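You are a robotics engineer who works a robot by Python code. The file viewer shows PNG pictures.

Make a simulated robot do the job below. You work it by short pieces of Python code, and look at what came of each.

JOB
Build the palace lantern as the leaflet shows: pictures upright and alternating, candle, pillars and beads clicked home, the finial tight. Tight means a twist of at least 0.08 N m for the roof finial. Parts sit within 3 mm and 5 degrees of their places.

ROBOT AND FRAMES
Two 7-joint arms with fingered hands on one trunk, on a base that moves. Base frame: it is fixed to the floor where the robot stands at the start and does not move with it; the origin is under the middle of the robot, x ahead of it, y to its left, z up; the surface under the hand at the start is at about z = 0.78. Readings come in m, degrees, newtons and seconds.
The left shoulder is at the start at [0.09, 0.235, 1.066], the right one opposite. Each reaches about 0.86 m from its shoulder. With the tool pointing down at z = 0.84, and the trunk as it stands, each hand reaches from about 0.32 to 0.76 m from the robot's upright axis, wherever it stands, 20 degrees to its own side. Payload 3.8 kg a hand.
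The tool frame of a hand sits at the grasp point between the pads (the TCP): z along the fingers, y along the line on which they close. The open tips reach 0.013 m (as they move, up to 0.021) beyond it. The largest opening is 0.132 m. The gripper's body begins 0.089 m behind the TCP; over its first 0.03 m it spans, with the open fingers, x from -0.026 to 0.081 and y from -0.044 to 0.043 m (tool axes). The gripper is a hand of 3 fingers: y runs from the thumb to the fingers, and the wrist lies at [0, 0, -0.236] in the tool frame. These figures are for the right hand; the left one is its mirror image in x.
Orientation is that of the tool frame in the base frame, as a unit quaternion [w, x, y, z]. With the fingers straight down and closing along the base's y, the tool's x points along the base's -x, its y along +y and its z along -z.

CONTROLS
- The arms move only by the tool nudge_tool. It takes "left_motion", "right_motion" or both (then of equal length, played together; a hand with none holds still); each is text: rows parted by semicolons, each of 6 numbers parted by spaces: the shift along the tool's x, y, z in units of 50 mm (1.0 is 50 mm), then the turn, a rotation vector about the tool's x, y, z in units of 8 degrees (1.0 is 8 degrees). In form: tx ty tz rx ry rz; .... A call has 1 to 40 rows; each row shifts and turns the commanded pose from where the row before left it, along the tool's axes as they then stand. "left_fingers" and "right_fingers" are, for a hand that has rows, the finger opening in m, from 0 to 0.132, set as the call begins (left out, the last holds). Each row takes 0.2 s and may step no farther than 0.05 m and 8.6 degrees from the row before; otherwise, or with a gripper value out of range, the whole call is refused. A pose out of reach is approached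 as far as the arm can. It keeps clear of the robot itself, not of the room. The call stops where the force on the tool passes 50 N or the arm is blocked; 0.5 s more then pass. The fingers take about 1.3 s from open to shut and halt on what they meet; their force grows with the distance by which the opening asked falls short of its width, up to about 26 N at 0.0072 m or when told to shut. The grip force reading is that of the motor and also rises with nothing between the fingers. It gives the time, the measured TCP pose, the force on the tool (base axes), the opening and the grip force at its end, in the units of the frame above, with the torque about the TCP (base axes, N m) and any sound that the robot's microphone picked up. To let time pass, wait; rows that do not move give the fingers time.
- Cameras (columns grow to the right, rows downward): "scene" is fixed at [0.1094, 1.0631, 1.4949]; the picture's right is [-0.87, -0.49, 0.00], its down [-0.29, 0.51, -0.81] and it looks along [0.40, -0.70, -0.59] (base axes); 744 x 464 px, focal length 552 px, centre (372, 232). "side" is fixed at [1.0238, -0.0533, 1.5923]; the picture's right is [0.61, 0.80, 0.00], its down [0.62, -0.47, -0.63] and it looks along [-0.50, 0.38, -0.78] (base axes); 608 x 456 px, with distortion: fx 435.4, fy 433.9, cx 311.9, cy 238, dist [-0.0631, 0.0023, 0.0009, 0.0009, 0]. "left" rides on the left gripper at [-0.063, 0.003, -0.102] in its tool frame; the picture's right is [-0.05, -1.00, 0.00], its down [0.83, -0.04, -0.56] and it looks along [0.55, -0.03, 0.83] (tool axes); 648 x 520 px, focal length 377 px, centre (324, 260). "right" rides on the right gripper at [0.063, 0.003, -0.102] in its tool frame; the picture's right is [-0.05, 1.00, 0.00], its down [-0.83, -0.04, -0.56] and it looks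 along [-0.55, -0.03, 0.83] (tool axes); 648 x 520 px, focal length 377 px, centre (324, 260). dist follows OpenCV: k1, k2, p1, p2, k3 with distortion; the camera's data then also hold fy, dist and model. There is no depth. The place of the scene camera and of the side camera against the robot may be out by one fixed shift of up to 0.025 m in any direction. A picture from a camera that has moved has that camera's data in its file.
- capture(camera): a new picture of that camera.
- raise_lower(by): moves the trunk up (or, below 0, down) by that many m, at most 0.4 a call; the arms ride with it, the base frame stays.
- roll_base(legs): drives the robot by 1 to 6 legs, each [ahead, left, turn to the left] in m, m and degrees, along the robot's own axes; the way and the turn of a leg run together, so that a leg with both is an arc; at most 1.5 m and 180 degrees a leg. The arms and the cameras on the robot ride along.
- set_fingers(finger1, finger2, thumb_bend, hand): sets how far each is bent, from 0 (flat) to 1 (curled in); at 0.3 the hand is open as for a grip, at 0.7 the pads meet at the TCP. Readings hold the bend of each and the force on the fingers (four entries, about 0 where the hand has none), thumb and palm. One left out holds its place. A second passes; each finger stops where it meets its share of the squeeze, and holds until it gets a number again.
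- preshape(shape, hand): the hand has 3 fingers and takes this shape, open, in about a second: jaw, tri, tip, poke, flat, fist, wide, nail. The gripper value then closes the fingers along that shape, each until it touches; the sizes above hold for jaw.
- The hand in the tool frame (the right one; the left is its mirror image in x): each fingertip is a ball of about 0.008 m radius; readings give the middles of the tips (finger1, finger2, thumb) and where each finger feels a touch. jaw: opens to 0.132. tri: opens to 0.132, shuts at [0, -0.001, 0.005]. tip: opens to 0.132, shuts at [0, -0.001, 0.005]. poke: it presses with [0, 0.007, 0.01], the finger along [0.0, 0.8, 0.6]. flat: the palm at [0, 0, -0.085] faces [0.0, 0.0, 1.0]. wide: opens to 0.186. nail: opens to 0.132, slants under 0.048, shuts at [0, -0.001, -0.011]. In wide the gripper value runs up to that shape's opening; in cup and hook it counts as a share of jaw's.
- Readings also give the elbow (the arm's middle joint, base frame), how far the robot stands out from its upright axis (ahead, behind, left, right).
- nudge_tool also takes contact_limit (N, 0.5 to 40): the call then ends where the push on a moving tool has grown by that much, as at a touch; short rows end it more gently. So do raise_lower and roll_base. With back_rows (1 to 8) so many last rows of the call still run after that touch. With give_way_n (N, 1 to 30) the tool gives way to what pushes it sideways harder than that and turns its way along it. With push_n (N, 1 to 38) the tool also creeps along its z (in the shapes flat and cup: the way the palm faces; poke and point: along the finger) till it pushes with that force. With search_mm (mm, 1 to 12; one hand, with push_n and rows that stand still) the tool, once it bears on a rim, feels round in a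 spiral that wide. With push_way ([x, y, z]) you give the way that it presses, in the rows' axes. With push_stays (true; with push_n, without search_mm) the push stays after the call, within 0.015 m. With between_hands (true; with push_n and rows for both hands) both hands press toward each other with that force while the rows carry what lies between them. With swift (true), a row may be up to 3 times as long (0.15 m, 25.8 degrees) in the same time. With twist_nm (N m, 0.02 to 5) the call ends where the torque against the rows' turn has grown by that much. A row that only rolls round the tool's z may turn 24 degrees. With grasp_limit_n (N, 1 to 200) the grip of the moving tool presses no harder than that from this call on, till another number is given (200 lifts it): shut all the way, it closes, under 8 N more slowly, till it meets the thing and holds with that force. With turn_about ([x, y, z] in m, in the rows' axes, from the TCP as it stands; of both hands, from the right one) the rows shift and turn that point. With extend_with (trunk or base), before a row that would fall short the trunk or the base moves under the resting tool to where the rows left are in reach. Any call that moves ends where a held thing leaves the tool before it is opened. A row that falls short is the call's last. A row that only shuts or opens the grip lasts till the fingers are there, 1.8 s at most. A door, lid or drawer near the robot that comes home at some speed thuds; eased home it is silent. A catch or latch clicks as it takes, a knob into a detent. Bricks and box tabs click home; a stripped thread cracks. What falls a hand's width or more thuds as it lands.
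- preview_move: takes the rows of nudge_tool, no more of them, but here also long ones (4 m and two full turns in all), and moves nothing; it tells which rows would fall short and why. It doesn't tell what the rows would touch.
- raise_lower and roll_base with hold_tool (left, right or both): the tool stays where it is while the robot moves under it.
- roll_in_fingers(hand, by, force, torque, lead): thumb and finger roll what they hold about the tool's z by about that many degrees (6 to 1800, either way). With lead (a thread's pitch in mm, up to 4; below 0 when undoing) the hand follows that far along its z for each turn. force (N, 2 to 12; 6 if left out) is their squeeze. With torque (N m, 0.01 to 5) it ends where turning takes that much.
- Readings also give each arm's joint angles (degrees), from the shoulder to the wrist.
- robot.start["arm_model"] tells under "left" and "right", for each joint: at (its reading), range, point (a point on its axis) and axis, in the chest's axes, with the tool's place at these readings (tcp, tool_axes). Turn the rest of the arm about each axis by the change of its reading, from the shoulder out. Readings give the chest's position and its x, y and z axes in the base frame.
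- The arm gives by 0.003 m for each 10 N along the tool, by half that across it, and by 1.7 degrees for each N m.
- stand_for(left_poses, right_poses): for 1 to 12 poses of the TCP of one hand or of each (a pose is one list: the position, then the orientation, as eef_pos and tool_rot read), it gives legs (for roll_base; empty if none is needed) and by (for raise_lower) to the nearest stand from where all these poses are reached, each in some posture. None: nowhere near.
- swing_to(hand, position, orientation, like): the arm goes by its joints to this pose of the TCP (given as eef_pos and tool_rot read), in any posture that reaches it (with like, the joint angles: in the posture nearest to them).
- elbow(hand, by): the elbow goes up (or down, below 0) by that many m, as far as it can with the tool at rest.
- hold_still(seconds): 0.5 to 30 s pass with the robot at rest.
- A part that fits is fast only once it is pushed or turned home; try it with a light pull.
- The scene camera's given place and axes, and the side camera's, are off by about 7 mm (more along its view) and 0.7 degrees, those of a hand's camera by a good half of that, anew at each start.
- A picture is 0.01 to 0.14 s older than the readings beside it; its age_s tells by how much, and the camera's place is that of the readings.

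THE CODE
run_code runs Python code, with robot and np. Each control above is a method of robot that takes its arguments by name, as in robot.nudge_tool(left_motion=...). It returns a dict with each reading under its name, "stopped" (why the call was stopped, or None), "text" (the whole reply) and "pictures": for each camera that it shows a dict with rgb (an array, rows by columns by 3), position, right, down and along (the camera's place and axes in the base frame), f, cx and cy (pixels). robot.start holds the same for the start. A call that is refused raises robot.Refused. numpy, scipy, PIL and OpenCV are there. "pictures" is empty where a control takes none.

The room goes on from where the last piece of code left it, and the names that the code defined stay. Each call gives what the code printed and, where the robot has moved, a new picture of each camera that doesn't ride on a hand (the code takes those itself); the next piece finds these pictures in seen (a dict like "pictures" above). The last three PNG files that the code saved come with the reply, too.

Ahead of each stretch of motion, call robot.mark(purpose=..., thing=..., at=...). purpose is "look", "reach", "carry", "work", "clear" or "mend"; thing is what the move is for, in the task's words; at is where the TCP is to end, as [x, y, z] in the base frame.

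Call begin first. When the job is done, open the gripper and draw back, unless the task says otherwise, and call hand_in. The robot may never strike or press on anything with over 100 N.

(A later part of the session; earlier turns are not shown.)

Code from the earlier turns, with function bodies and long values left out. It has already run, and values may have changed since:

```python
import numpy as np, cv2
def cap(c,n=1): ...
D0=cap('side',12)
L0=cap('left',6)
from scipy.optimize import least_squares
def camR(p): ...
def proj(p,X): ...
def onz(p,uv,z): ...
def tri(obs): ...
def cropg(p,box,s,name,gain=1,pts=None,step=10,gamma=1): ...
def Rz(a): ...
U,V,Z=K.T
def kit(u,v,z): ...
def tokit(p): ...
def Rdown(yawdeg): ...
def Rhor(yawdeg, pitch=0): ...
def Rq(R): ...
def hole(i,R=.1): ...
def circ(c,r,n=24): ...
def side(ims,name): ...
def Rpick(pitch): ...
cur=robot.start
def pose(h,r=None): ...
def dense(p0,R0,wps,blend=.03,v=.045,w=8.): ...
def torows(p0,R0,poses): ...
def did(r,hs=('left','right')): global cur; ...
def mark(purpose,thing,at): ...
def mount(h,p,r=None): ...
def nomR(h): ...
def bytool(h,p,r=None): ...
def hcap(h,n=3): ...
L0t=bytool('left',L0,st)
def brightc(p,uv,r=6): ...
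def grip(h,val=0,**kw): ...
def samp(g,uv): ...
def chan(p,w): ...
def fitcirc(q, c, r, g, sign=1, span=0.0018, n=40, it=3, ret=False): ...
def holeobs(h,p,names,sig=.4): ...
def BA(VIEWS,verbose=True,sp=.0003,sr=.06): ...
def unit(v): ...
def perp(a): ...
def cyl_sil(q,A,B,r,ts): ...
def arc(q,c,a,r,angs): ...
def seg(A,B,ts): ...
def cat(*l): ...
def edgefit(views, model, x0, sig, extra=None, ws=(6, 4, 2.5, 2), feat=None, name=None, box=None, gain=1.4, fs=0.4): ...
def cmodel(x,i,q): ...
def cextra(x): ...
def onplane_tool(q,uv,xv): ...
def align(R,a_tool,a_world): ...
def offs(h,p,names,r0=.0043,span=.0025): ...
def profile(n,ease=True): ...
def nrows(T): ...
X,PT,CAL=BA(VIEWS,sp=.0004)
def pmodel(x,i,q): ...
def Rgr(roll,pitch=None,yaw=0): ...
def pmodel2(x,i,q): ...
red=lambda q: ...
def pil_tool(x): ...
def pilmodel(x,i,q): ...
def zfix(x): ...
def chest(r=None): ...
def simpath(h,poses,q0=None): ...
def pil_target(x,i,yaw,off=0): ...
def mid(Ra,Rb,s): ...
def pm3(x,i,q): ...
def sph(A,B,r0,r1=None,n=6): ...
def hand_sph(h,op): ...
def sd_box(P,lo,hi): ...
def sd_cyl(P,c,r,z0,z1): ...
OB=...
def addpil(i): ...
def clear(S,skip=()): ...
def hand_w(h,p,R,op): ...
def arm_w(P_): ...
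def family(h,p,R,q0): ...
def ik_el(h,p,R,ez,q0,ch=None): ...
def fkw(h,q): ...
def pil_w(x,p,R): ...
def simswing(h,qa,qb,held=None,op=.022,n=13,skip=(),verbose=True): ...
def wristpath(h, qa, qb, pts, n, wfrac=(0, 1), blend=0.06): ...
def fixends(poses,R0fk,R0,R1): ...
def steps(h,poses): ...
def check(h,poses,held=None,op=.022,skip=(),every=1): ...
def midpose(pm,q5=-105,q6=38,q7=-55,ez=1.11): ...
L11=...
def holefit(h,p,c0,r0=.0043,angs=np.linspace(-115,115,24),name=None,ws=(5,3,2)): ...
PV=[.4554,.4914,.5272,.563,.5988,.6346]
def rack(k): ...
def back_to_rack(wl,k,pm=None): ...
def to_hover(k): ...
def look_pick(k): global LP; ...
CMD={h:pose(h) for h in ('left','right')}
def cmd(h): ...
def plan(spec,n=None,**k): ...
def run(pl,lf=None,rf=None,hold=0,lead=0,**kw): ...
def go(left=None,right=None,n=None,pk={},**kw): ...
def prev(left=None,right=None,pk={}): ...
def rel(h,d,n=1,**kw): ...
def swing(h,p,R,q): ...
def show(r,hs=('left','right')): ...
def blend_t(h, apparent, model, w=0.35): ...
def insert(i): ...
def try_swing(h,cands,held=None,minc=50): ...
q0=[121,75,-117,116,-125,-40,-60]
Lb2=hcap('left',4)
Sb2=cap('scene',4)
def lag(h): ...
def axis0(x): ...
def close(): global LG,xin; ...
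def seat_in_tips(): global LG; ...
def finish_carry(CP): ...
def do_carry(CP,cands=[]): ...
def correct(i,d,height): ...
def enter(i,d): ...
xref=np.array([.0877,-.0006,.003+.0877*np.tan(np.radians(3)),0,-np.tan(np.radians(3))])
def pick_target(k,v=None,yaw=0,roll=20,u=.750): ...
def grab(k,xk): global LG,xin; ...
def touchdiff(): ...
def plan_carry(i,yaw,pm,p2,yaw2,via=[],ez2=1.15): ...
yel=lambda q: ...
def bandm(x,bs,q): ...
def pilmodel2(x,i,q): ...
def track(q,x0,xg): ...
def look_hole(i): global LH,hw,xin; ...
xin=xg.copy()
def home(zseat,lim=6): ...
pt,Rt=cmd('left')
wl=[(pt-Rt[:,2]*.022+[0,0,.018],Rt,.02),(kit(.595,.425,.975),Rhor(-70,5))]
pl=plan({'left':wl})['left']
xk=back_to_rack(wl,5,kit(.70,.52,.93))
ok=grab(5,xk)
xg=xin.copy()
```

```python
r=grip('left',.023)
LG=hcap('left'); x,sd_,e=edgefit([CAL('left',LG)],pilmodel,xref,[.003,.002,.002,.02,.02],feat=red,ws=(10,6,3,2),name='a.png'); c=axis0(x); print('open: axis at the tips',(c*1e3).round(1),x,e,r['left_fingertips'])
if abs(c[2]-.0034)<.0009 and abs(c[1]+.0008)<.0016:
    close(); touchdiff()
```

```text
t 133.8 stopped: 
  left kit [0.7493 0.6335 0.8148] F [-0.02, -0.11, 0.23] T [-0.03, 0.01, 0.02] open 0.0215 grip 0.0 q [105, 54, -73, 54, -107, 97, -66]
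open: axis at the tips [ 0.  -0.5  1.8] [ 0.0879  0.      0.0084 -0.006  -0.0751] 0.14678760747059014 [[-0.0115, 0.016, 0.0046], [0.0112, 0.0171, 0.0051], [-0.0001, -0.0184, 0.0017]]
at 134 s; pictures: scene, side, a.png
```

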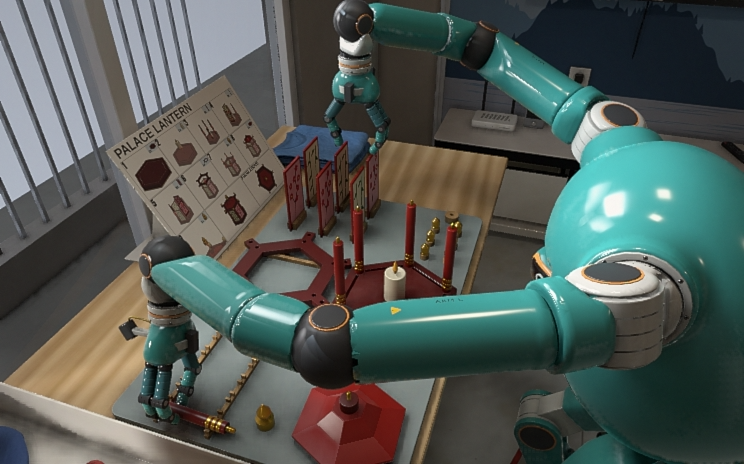

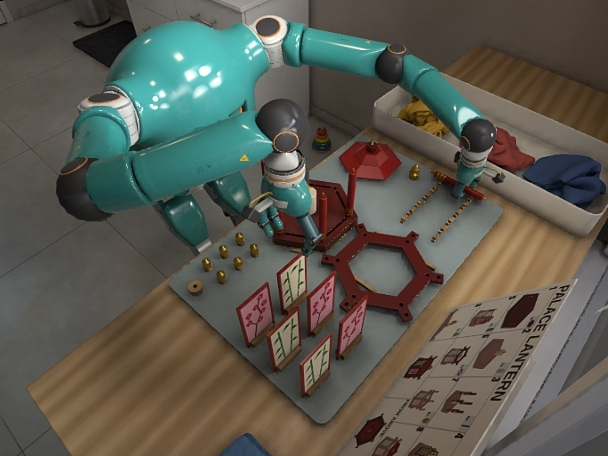

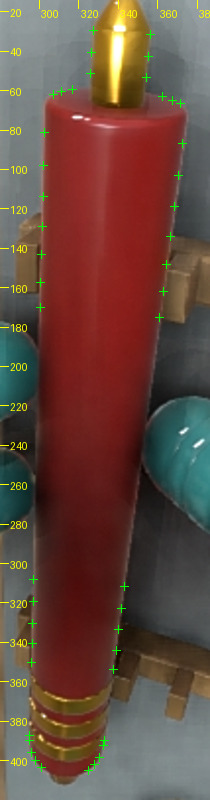

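```python
def levelfit(L,x0=None):
    pt,Rt=L['tool']; q=CAL('left',L)
    x,sd_,e=edgefit([q],pilmodel,xref if x0 is None else x0,[.003,.002,.002,.02,.02],lambda x:np.array([(Rt@pil_tool(x)[1])[2]/.0003]),feat=red,ws=(10,6,3,2),name='a.png')
    f,a=pil_tool(x); print('level fit: axis at the tips',(axis0(x)*1e3).round(1),'z',(pt+Rt@axis0(x))[2].round(4),round(e,2)); return x
print(cur.get('left_touch'))
LG=hcap('left'); x=levelfit(LG); c=axis0(x)
if abs(c[2]-.0034)<.001 and abs(c[1]+.0008)<.0016:
    close(); touchdiff(); xin=levelfit(LG)
```

```text
None
level fit: axis at the tips [ 0.  -0.6  3.9] z 0.8109 0.27
t 134.7 stopped: 
  left kit [0.7493 0.6339 0.8149] F [-0.02, 0.45, 0.46] T [-0.01, -0.02, -0.04] open 0.0121 grip 26.4 q [105, 54, -73, 54, -107, 97, -66]
[[-0.0123, 0.0138, 0.0065], [0.0117, 0.0147, 0.0063], [-0.0002, -0.0155, 0.0041]] [3.2, 3.5, 0.1, 0.0, 5.7, 0.0]
in hand [ 0.0878 -0.0008  0.008  -0.0014 -0.0557] [ 0.  -0.9  3.1] 0.20376475884145231
touch [[-0.0107, 0.0076, 0.0036], [0.0124, 0.0083, 0.0043], [-0.0001, -0.0088, 0.0034]]
touch diff -1.6
level fit: axis at the tips [ 0.  -1.   3.7] z 0.8111 0.24
at 135 s; pictures: scene, side, a.png
```

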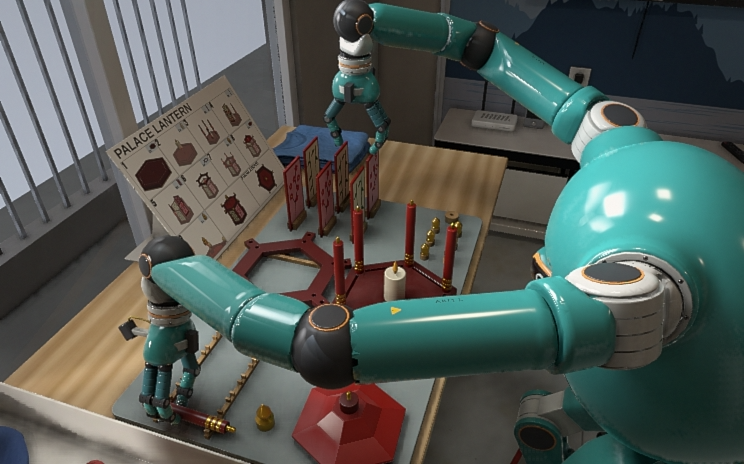

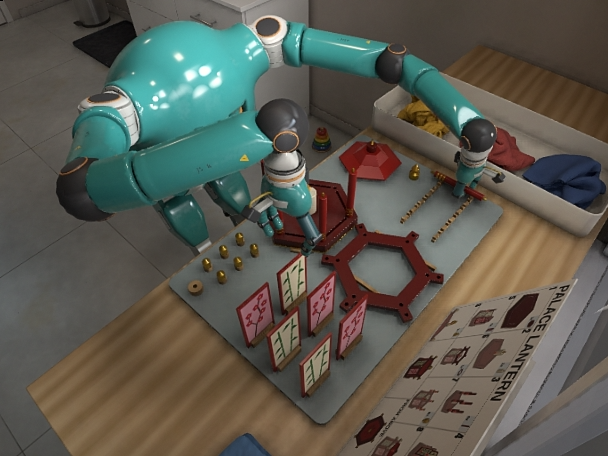

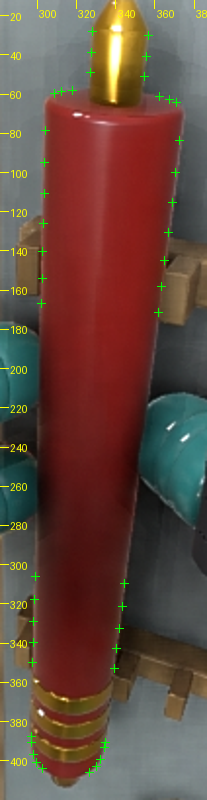

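```python
r=did(robot.nudge_tool(left_motion='0 0 0 0 0 0; 0 0 0 0 0 0'),['left']); print(r['left_finger forces'],r['left_fingertips']); touchdiff()
LG=hcap('left'); xin=levelfit(LG); xg=xin.copy(); xg2=track(CAL('left',LG),xg,xg)
CP=plan_carry(2,-88,kit(.665,.52,.97),kit(.58,.43,.995),-60,via=[(kit(.45,.385,.98),pil_target(xin,2,-83)[1])],ez2=1.15)
```

```text
t 135.2 stopped: 
  left kit [0.7493 0.6336 0.8146] F [-0.65, 0.91, 0.37] T [0.0, -0.03, -0.04] open 0.013 grip 26.3 q [105, 54, -73, 54, -107, 97, -66]
[11.9, 11.9, 0.0, 0.0, 23.5, 0.0] [[-0.0123, 0.0131, 0.0046], [0.0116, 0.0142, 0.0046], [0.0004, -0.0144, 0.0029]]
touch [[-0.0109, 0.0082, 0.0037], [0.0119, 0.009, 0.0037], [-0.0001, -0.0089, 0.0031]]
touch diff -0.3
level fit: axis at the tips [ 0.  -0.7  3.3] z 0.8112 0.23
rows 1 12 [(24, 'table'), (22, 'finial'), (28, 'finial'), (43, 'finial'), (45, 'finial'), (43, 'finial'), (42, 'finial'), (43, 'finial')] (74, 'tray')
swing end [ 130.  105. -125.  130. -119.  -28.  -67.] 0.0 14
swing (57, 'pil0')
rows 3 9 (56, 'pil0') (54, 'roof') (58, 'roof') end [ 114.   94. -127.  137. -140.  -39.  -73.] err 0.0
at 135 s; pictures: scene, side, a.png
```

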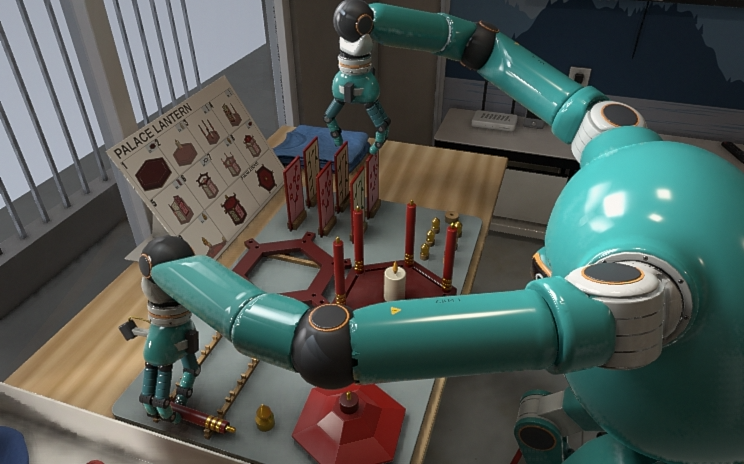

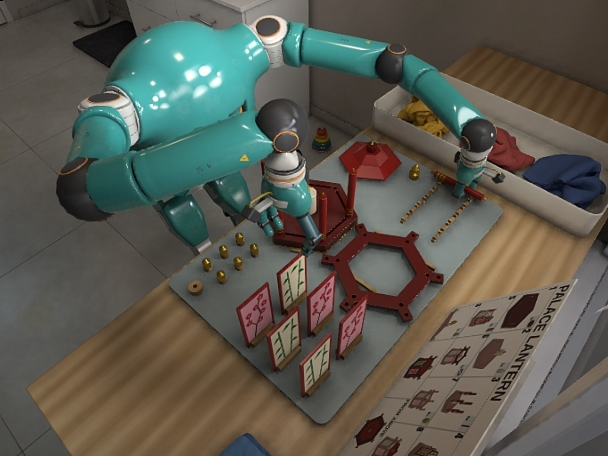

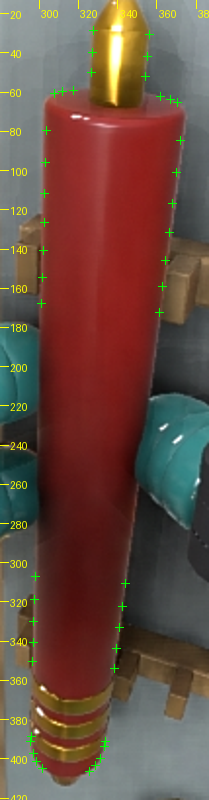

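```python
d=do_carry(CP,[(kit(.60,.44,1.0),pil_target(xin,2,-55)[1],1.15,q0),(kit(.62,.45,1.02),pil_target(xin,2,-50)[1],1.17,q0)])
```

```text
t 138.0 stopped: 
  left kit [0.6638 0.5188 0.9703] F [-0.8, 0.8, 0.2] T [0.0, 0.01, 0.04] open 0.0131 grip 25.7 q [82, 103, -50, 126, -105, 34, -53]
   lag left [-1.2 -1.2  0.3] [-0.24  0.11  0.11]
cand [0.58  0.43  0.995] [ 130.  105. -125.  130. -119.  -28.  -67.] 14 (56, 'pil0')
t 140.4 stopped: 
  left kit [0.5797 0.4302 0.9955] F [-0.7, -1.0, -0.8] T [0.0, -0.02, 0.02] open 0.0133 grip 26.1 q [119, 106, -113, 131, -120, -27, -66]
(56, 'pil0')
t 142.4 stopped: 
  left kit [0.4154 0.3552 0.935 ] F [-0.2, 0.2, -0.9] T [-0.01, 0.0, -0.04] open 0.0133 grip 26.1 q [114, 98, -122, 140, -144, -37, -65]
   lag left [0.5 0.2 0.1] [0.12 0.06 0.24]
elbow [0.2976 0.802  1.128 ] [[-0.0111, 0.0079, 0.0037], [0.0121, 0.0086, 0.0031], [-0.0005, -0.0088, 0.0028]]
 hole off (kit, mm) [0.44 0.51 0.  ] r 4.15 e 0.11
 in hand [ 0.088  -0.0004  0.0089 -0.003  -0.063 ] axis [ 0.  -0.7  3.3] peg tip - hole (kit mm) [-0.13 -1.45  8.06] tilt [0.1  0.64]
at 142 s; pictures: scene, side, a.png
```

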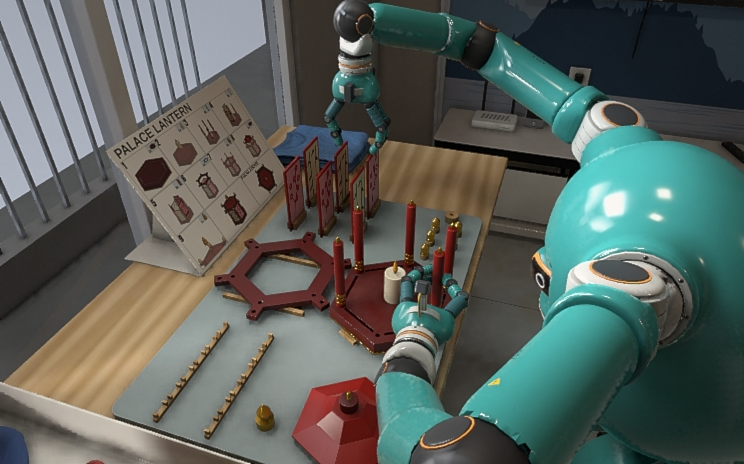

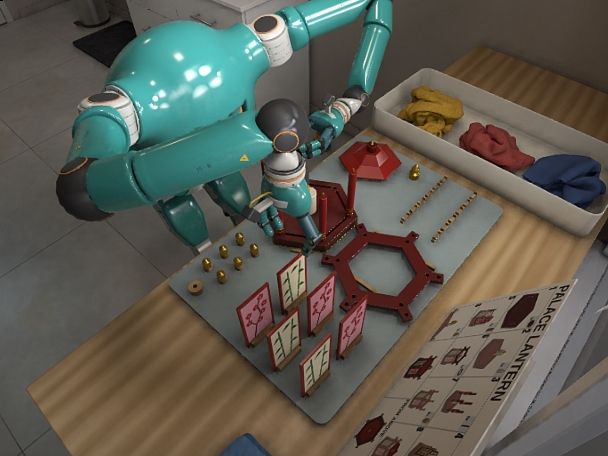

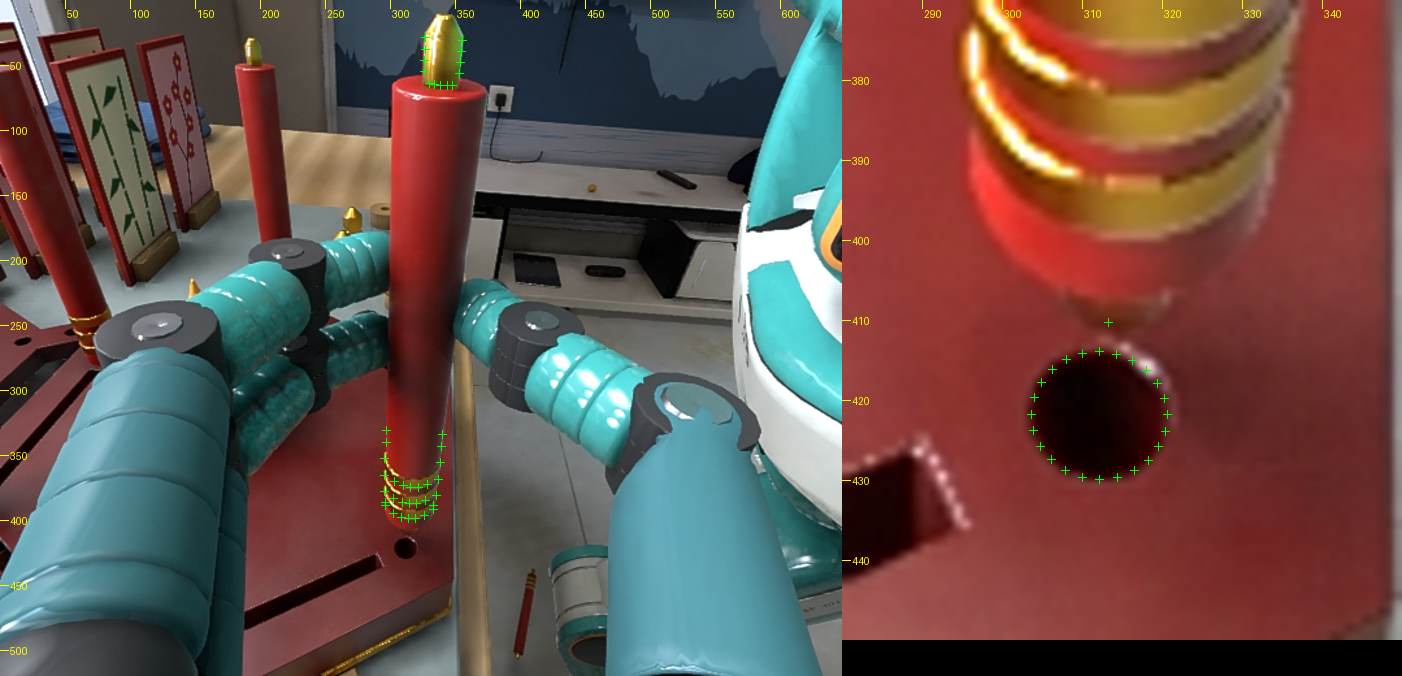

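```python
LF=LH
mark('work','pillar',CP['seat'])
d=correct(2,d,.0035)
if np.linalg.norm(d[:2])<.0009:
    ok=enter(2,d); print(ok)
cropg(LF,(380,425,430,515),10,'b.png',2,step=5)
```

```text
t 143.3 stopped: 
  left kit [0.4143 0.3548 0.9309] F [0.28, -0.1, -0.27] T [0.0, -0.03, 0.02] open 0.0133 grip 25.7 q [113, 98, -122, 140, -144, -36, -65]
   lag left [-0.6 -0.4  0.5] [0.12 0.28 0.19]
 hole off (kit, mm) [-0.72 -0.13  0.  ] r 4.15 e 0.13
 in hand [ 0.088  -0.0004  0.0089 -0.0029 -0.0634] axis [ 0.  -0.7  3.3] peg tip - hole (kit mm) [-0.29  0.03  3.92] tilt [0.23 0.02]
t 145.0 stopped: 
  left kit [0.4155 0.3568 0.9204] F [0.5, 0.3, 0.1] T [0.01, -0.04, -0.05] open 0.0133 grip 26.3 q [111, 97, -122, 139, -144, -37, -67]
   lag left [0.4 1.6 0.4] [0.07 0.34 0.13]
height over seat 9.4 [[-0.0108, 0.0076, 0.0046], [0.012, 0.0093, 0.0041], [0.0004, -0.0086, 0.0037]]
t 147.1 stopped: stopped in row 6 (left hand): the force on the tool changed by as much as was asked; the commanded pose now li | heard: snap
  left kit [0.4148 0.354  0.9124] F [-0.3, -4.5, -0.5] T [0.02, 0.0, -0.02] open 0.0133 grip 25.6 q [109, 95, -121, 138, -142, -37, -70]
   lag left [-0.3 -1.1  0. ] [-0.12  0.19 -0.15]
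height over seat 1.4 [[-0.0107, 0.0081, 0.0043], [0.0127, 0.0091, 0.0044], [0.0002, -0.0086, 0.0027]]
t 147.7 stopped: 
  left kit [0.4149 0.354  0.9126] F [-0.6, -3.28, -2.47] T [0.05, -0.04, 0.01] open 0.0133 grip 26.1 q [109, 95, -121, 138, -143, -37, -69]
   lag left [-0.2 -1.2 -0.9] [-0.01  0.18 -0.16]
True
at 148 s; pictures: scene, side, a.png, b.png
```

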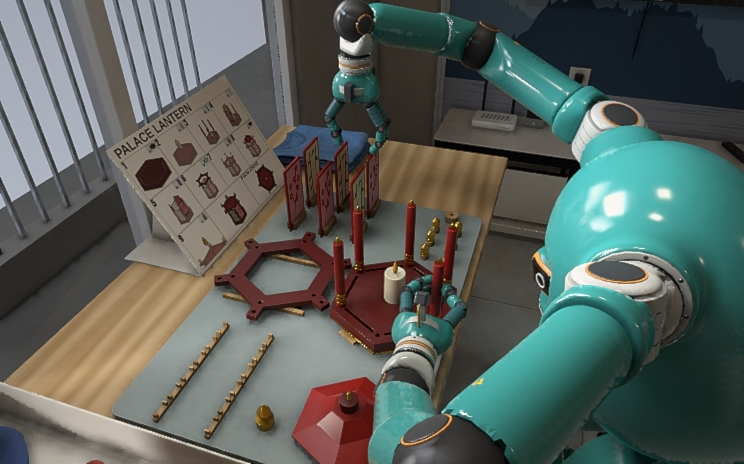

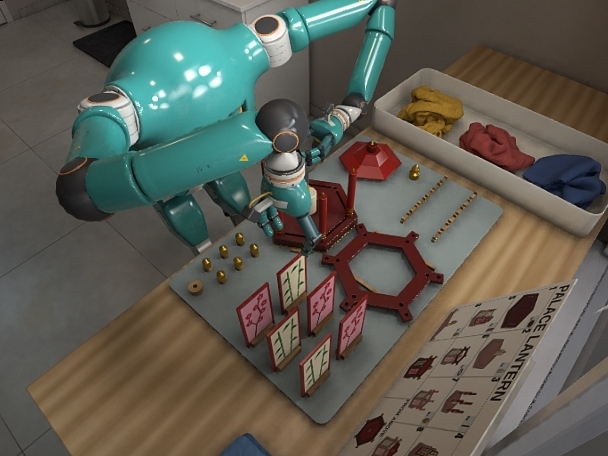

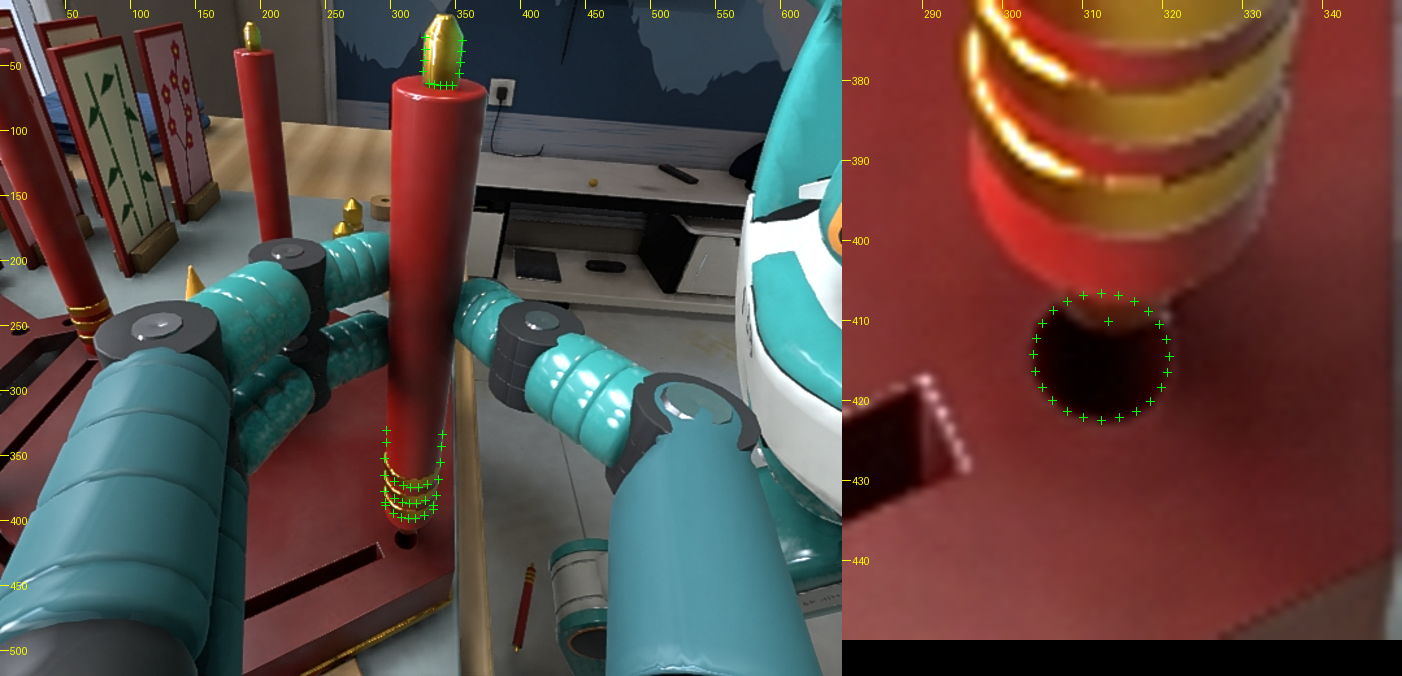

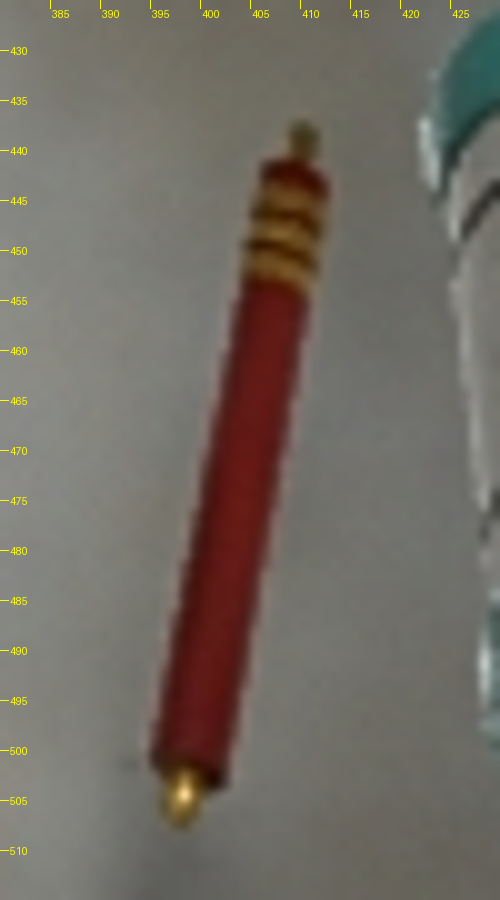

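```python
addpil(2)
ql=CAL('left',LF)
FA=onz(ql,(410.3,437),.009); FB=onz(ql,(397.7,507.5),.009); print(tokit(FA),tokit(FB),np.linalg.norm(FA-FB))
ax_=unit(FB-FA); fyaw=np.degrees(np.arctan2(*tokit(ax_)[[1,0]])); print('foot->top direction (kit deg)',fyaw)
gF=FA+ax_*(.016+.088); RF=Rdown(fyaw)
r=robot.stand_for(left_poses=[[*map(float,gF+[0,0,.004]),*Rq(RF)],[*map(float,gF+[0,0,.10]),*Rq(RF)]]); print(r['text'])
Sn=cap('scene',3); Dn=cap('side',3)
def grid(q,z=0):
    P=np.array([kit(u,v,z) for u in np.arange(-1.0,.61,.2) for v in np.arange(-1.0,1.01,.2)]); c=(P-q['position'])@camR(q); P=P[c[:,2]>.2]; return P
from PIL import ImageDraw
def gridpic(p,q,name,s=2):
    im=cropg(p,(0,0,p['rgb'].shape[1],p['rgb'].shape[0]),s,None,1.5,step=100); d=ImageDraw.Draw(im); P=grid(q)
    for Pw,uv in zip(P,proj(q,P)):
        c=(Pw-q['position'])@camR(q)
        if np.hypot(c[0],c[1])/c[2]<1.2: k=tokit(Pw); d.text((uv[0]*s,uv[1]*s),f'+{k[0]:.1f},{k[1]:.1f}',fill=(255,255,0))
    im.save(name)
gridpic(D0,CAL('side',D0),'a.png',2.4); gridpic(L11,CAL('left',L11),'b.png',2.2); gridpic(L0,CAL('left',L0t),'c.png',2.2)
```

```text
[ 0.1416 -0.0969  0.009 ] [0.1961 0.0797 0.009 ] 0.18487714579810582
foot->top direction (kit deg) 72.82515447685778
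legs: [[-0.15, -0.525, 0.0]]
by: -0.3
at 148 s; pictures: scene, side, a.png, b.png, c.png
```

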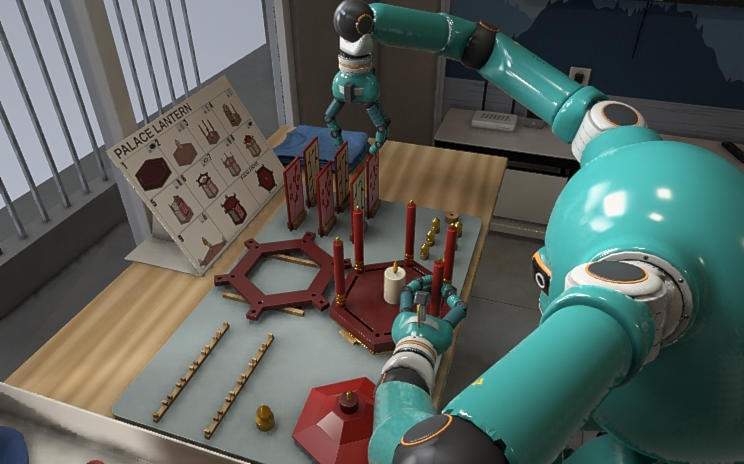

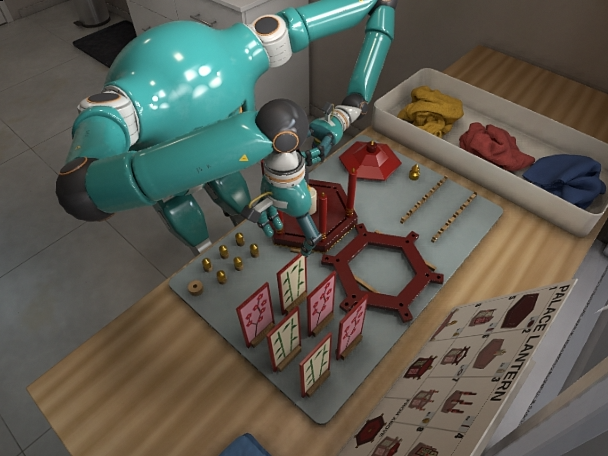

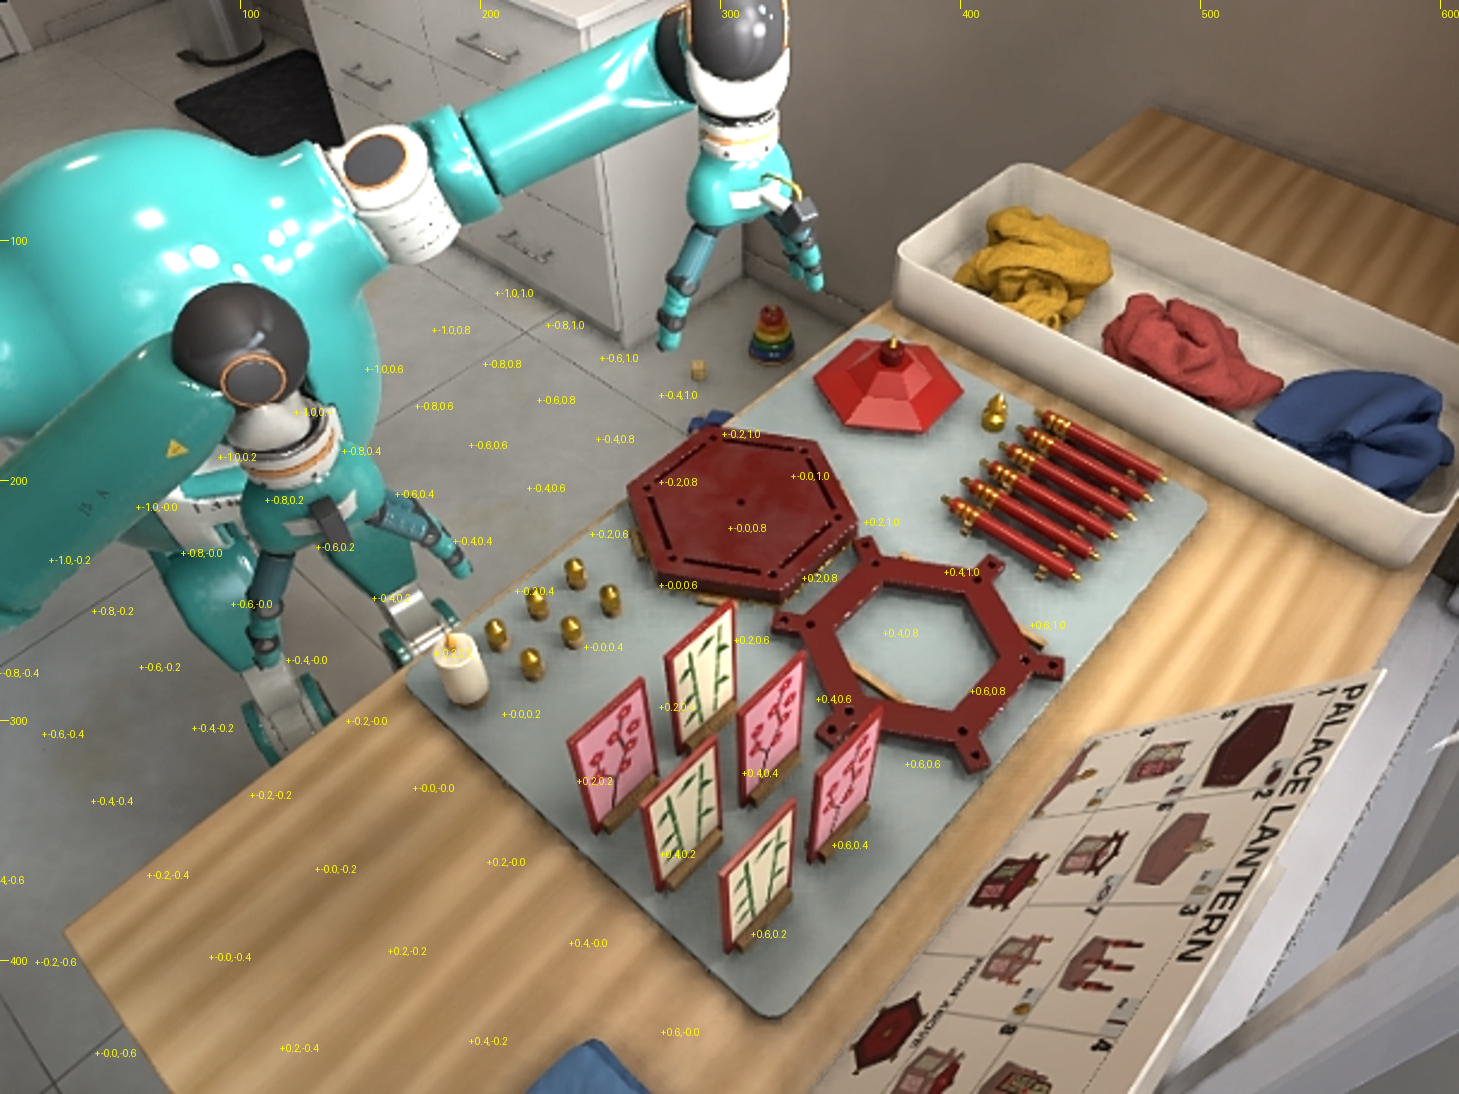

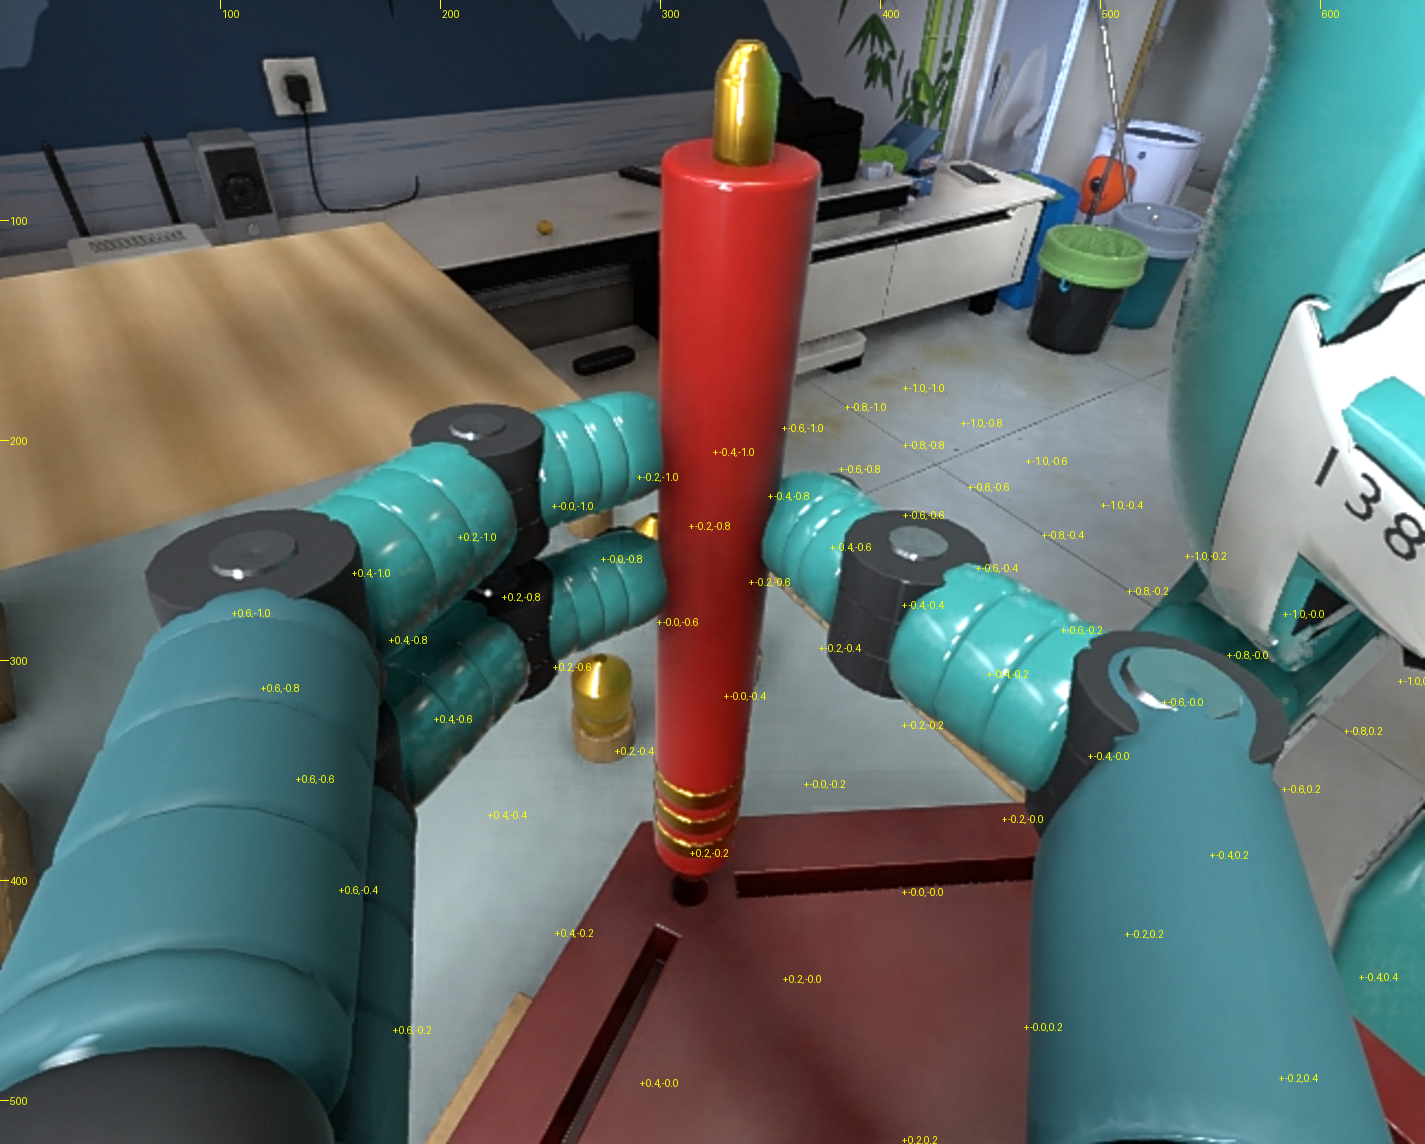

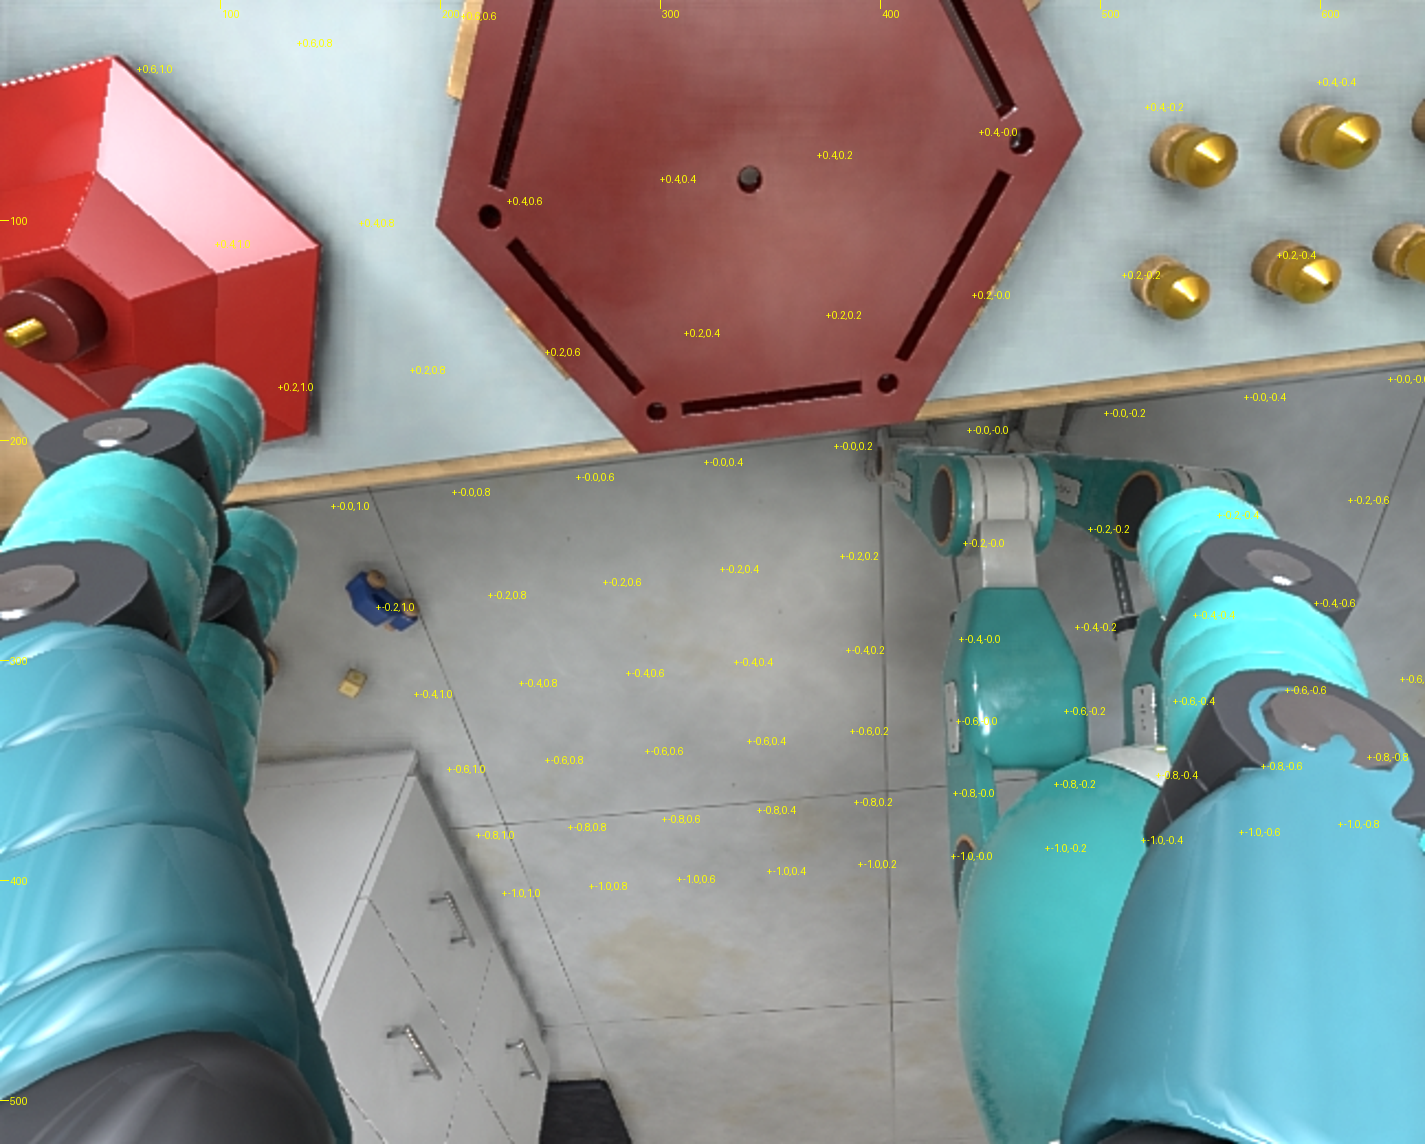

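```python
qa_=CAL('left',Lb2); qb_=CAL('left',LF); qs_=CAL('scene',Sb2); qh=CAL('left',LH)
def fres(x):
    A,B=x[:3],x[3:]; o=[proj(qb_,A)[0]-(410.3,437),proj(qb_,B)[0]-(397.7,507.5),proj(qa_,A)[0]-(379.5,420)]
    a,b=proj(qs_,np.array([A,B])); n=unit([-(b-a)[1],(b-a)[0]])
    o.append([(np.array(p)-a)@n for p in [(520.3,451.8),(512.6,463.9)]]); o.append([(np.linalg.norm(A-B)-.167)/.001])
    return np.concatenate(o)
s=least_squares(fres,np.r_[FA,FB]); print(tokit(s.x[:3]),tokit(s.x[3:]),s.fun.round(2))
print(tri([(qa_,(379.5,420)),(qb_,(410.3,437))]))
print(tokit(qa_['position']),tokit(qb_['position']))
Ln=hcap('left',6)
side([cropg(Ln,(350,380,500,520),5,None,2.2),cropg(Sn,(470,380,620,464),6,None,2.2)],'a.png')
cropg(LF,(350,400,500,520),8,'b.png',2.2)
```

```text
[ 0.1631 -0.0497  0.0935] [0.2134 0.1094 0.0874] [ 0.67  0.11 -0.01 -0.01 -0.54  0.04 -0.53  0.38  0.01]
(array([ 0.1721, -0.0115,  0.1058]), [array([-0.45,  0.31]), array([ 0.5 , -0.19])])
[0.4394 0.3505 1.0018] [0.415  0.4568 1.0033]
at 148 s; pictures: a.png, b.png
```

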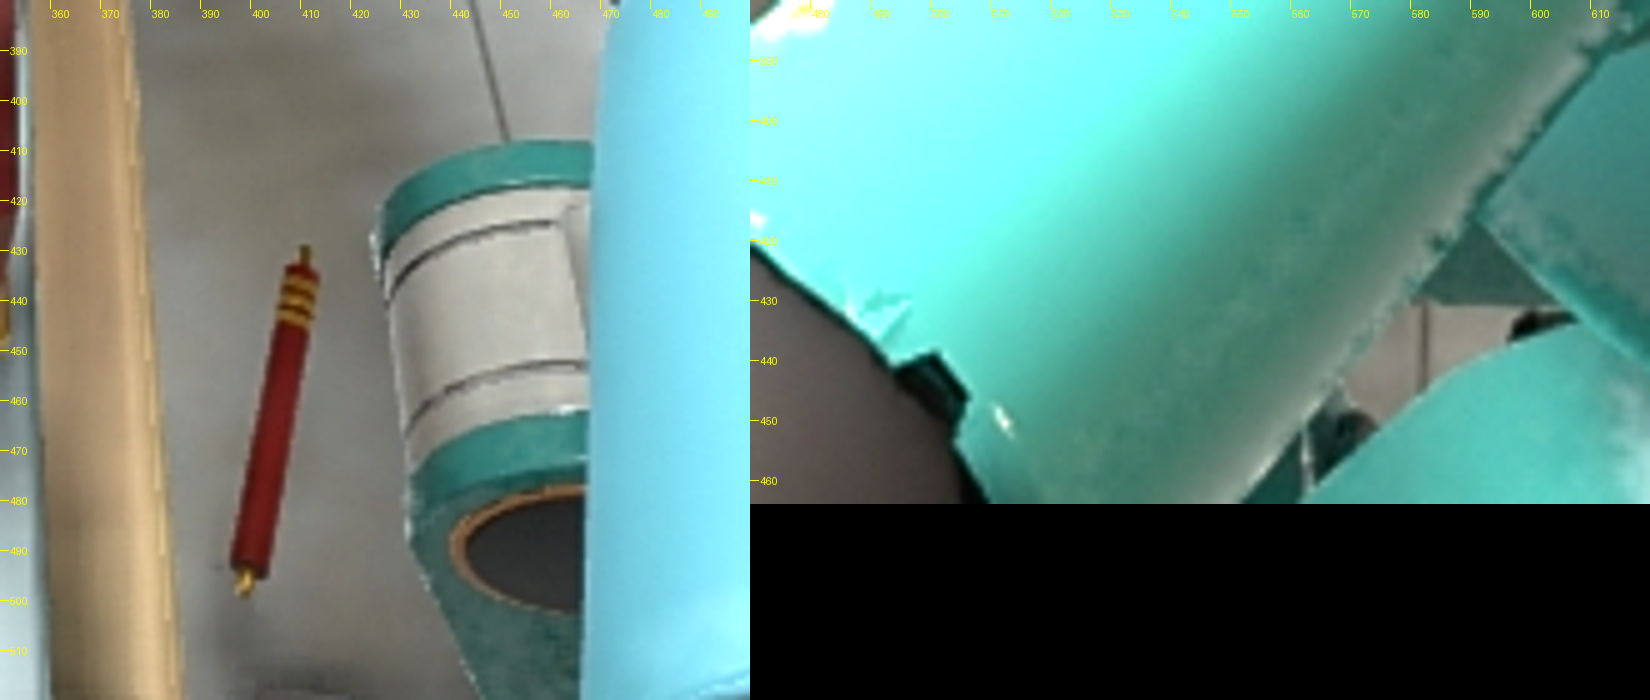

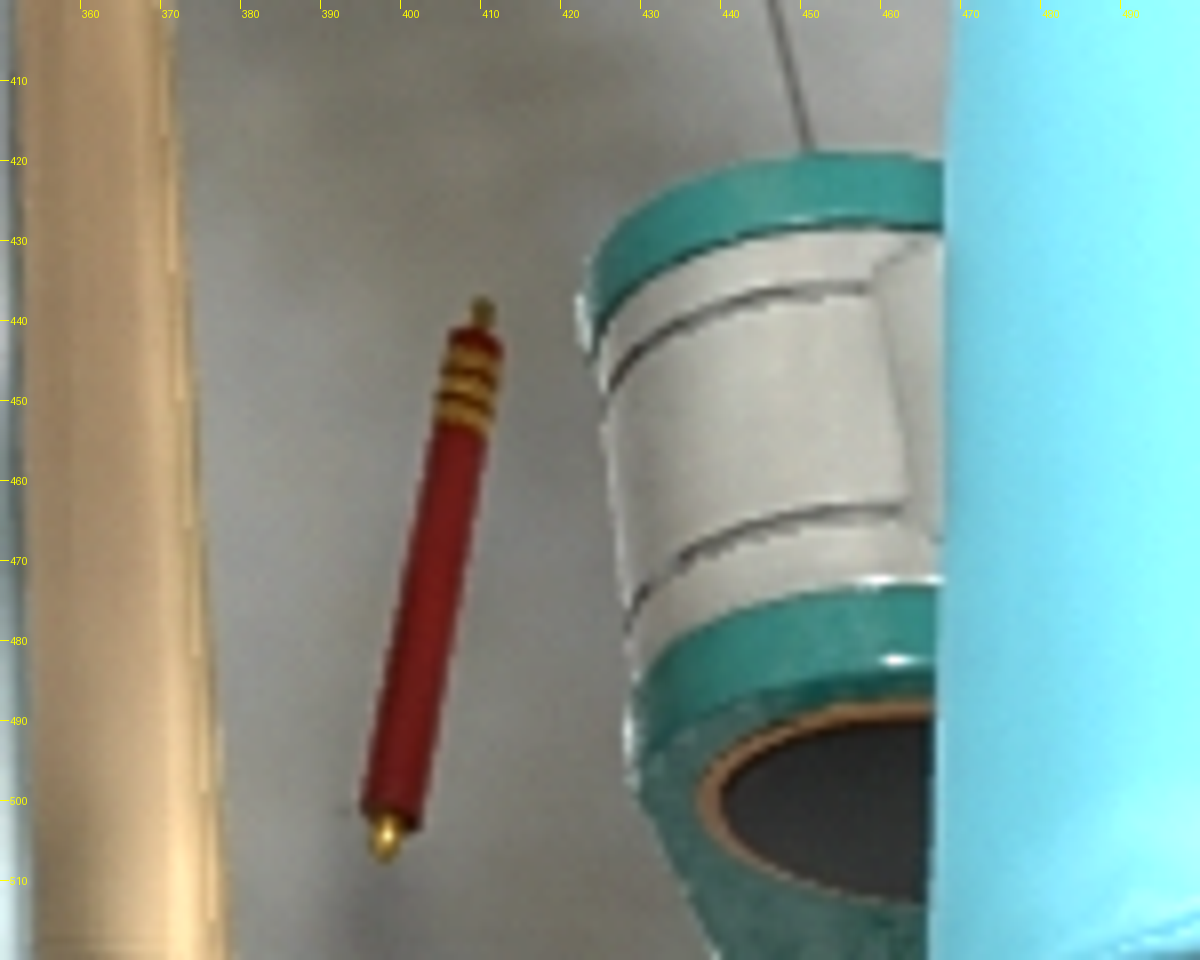

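```python
pt,Rt=cmd('left')
wl=[(pt-Rt[:,2]*.022+[0,0,.018],Rt,.02),(kit(.43,.41,1.02),Rhor(-90,14))]
pl=plan({'left':wl})['left']; check('left',pl,op=.03); r=prev(left=wl)
assert 'every row' in r['text']
mark('clear','pillar',wl[-1][0])
r=go(left=wl,lf=.04,lead=1)
def roll(legs,**kw):
    r=did(robot.roll_base(legs=[[float(v) for v in l] for l in legs],**kw))
    for h in CMD: CMD[h]=pose(h)
    x,y,hd=r['robot x, y, heading']; print('robot kit',tokit([x,y,0])[:2].round(3),hd,'stands out',r['stands out']); return r
mark('mend','pillar',pose('left')[0]-U*.36)
r=roll([[-.36,0,0]])
Lc_=hcap('left',4); Rc_=hcap('right',4); Sc_=cap('scene',3)
cropg(Lc_,(0,0,648,520),1.8,'a.png',1.6,proj(CAL('left',Lc_),np.array([s.x[:3],s.x[3:]])),step=50); cropg(Rc_,(0,0,648,520),1.8,'b.png',1.8,proj(CAL('right',Rc_),np.array([s.x[:3],s.x[3:]])),step=50)
```

```text
0 [0.415 0.364 0.921] [ 113.   98. -124.  138. -146.  -38.  -66.] e0 el1.13 (7, 'pil2') (68, 'roof') 
1 [0.416 0.379 0.942] [ 120.  104. -127.  139. -153.  -40.  -55.] e0 el1.14 (14, 'pil2') (88, 'roof') 
2 [0.423 0.395 0.981] [  79.  113.  -71.  140. -164.  -40.  -30.] e0 el1.15 (29, 'pil2') (131, 'tray') 
3 [0.428 0.407 1.011] [  64.  118.  -48.  137. -164.  -44.  -21.] e0 el1.18 (51, 'pil2') (169, 'tray') 
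4 [0.43 0.41 1.02] [  50.  123.  -33.  136. -158.  -47.  -24.] e0 el1.21 (58, 'pil2') (181, 'tray') 
5 rows every row is in reach
t 151.7 stopped: 
  left kit [0.4301 0.411  1.0197] F [-0.1, 0.1, 0.3] T [0.01, -0.04, 0.02] open 0.0399 grip 0.0 q [64, 120, -45, 136, -165, -46, -18]
   lag left [ 0.1  1.  -0.3] [ 0.44  0.15 -0.14]
t 154.4 stopped: 
  left kit [0.0689 0.4106 1.0188] F [0.1, 0.0, -0.2] T [-0.01, -0.01, 0.03] open 0.0399 grip 0.0 q [64, 119, -45, 136, -165, -46, -18]
  right kit [0.2822 0.094  1.0182] F [-0.1, 0.8, -0.7] T [0.01, -0.01, 0.0] open 0.06 grip 0.0 q [126, 62, -69, 84, 105, -106, -127]
robot kit [-0.27   0.275] 10.6 stands out [0.625, 0.28, 0.613, 0.456]
at 154 s; pictures: scene, side, a.png, b.png
```

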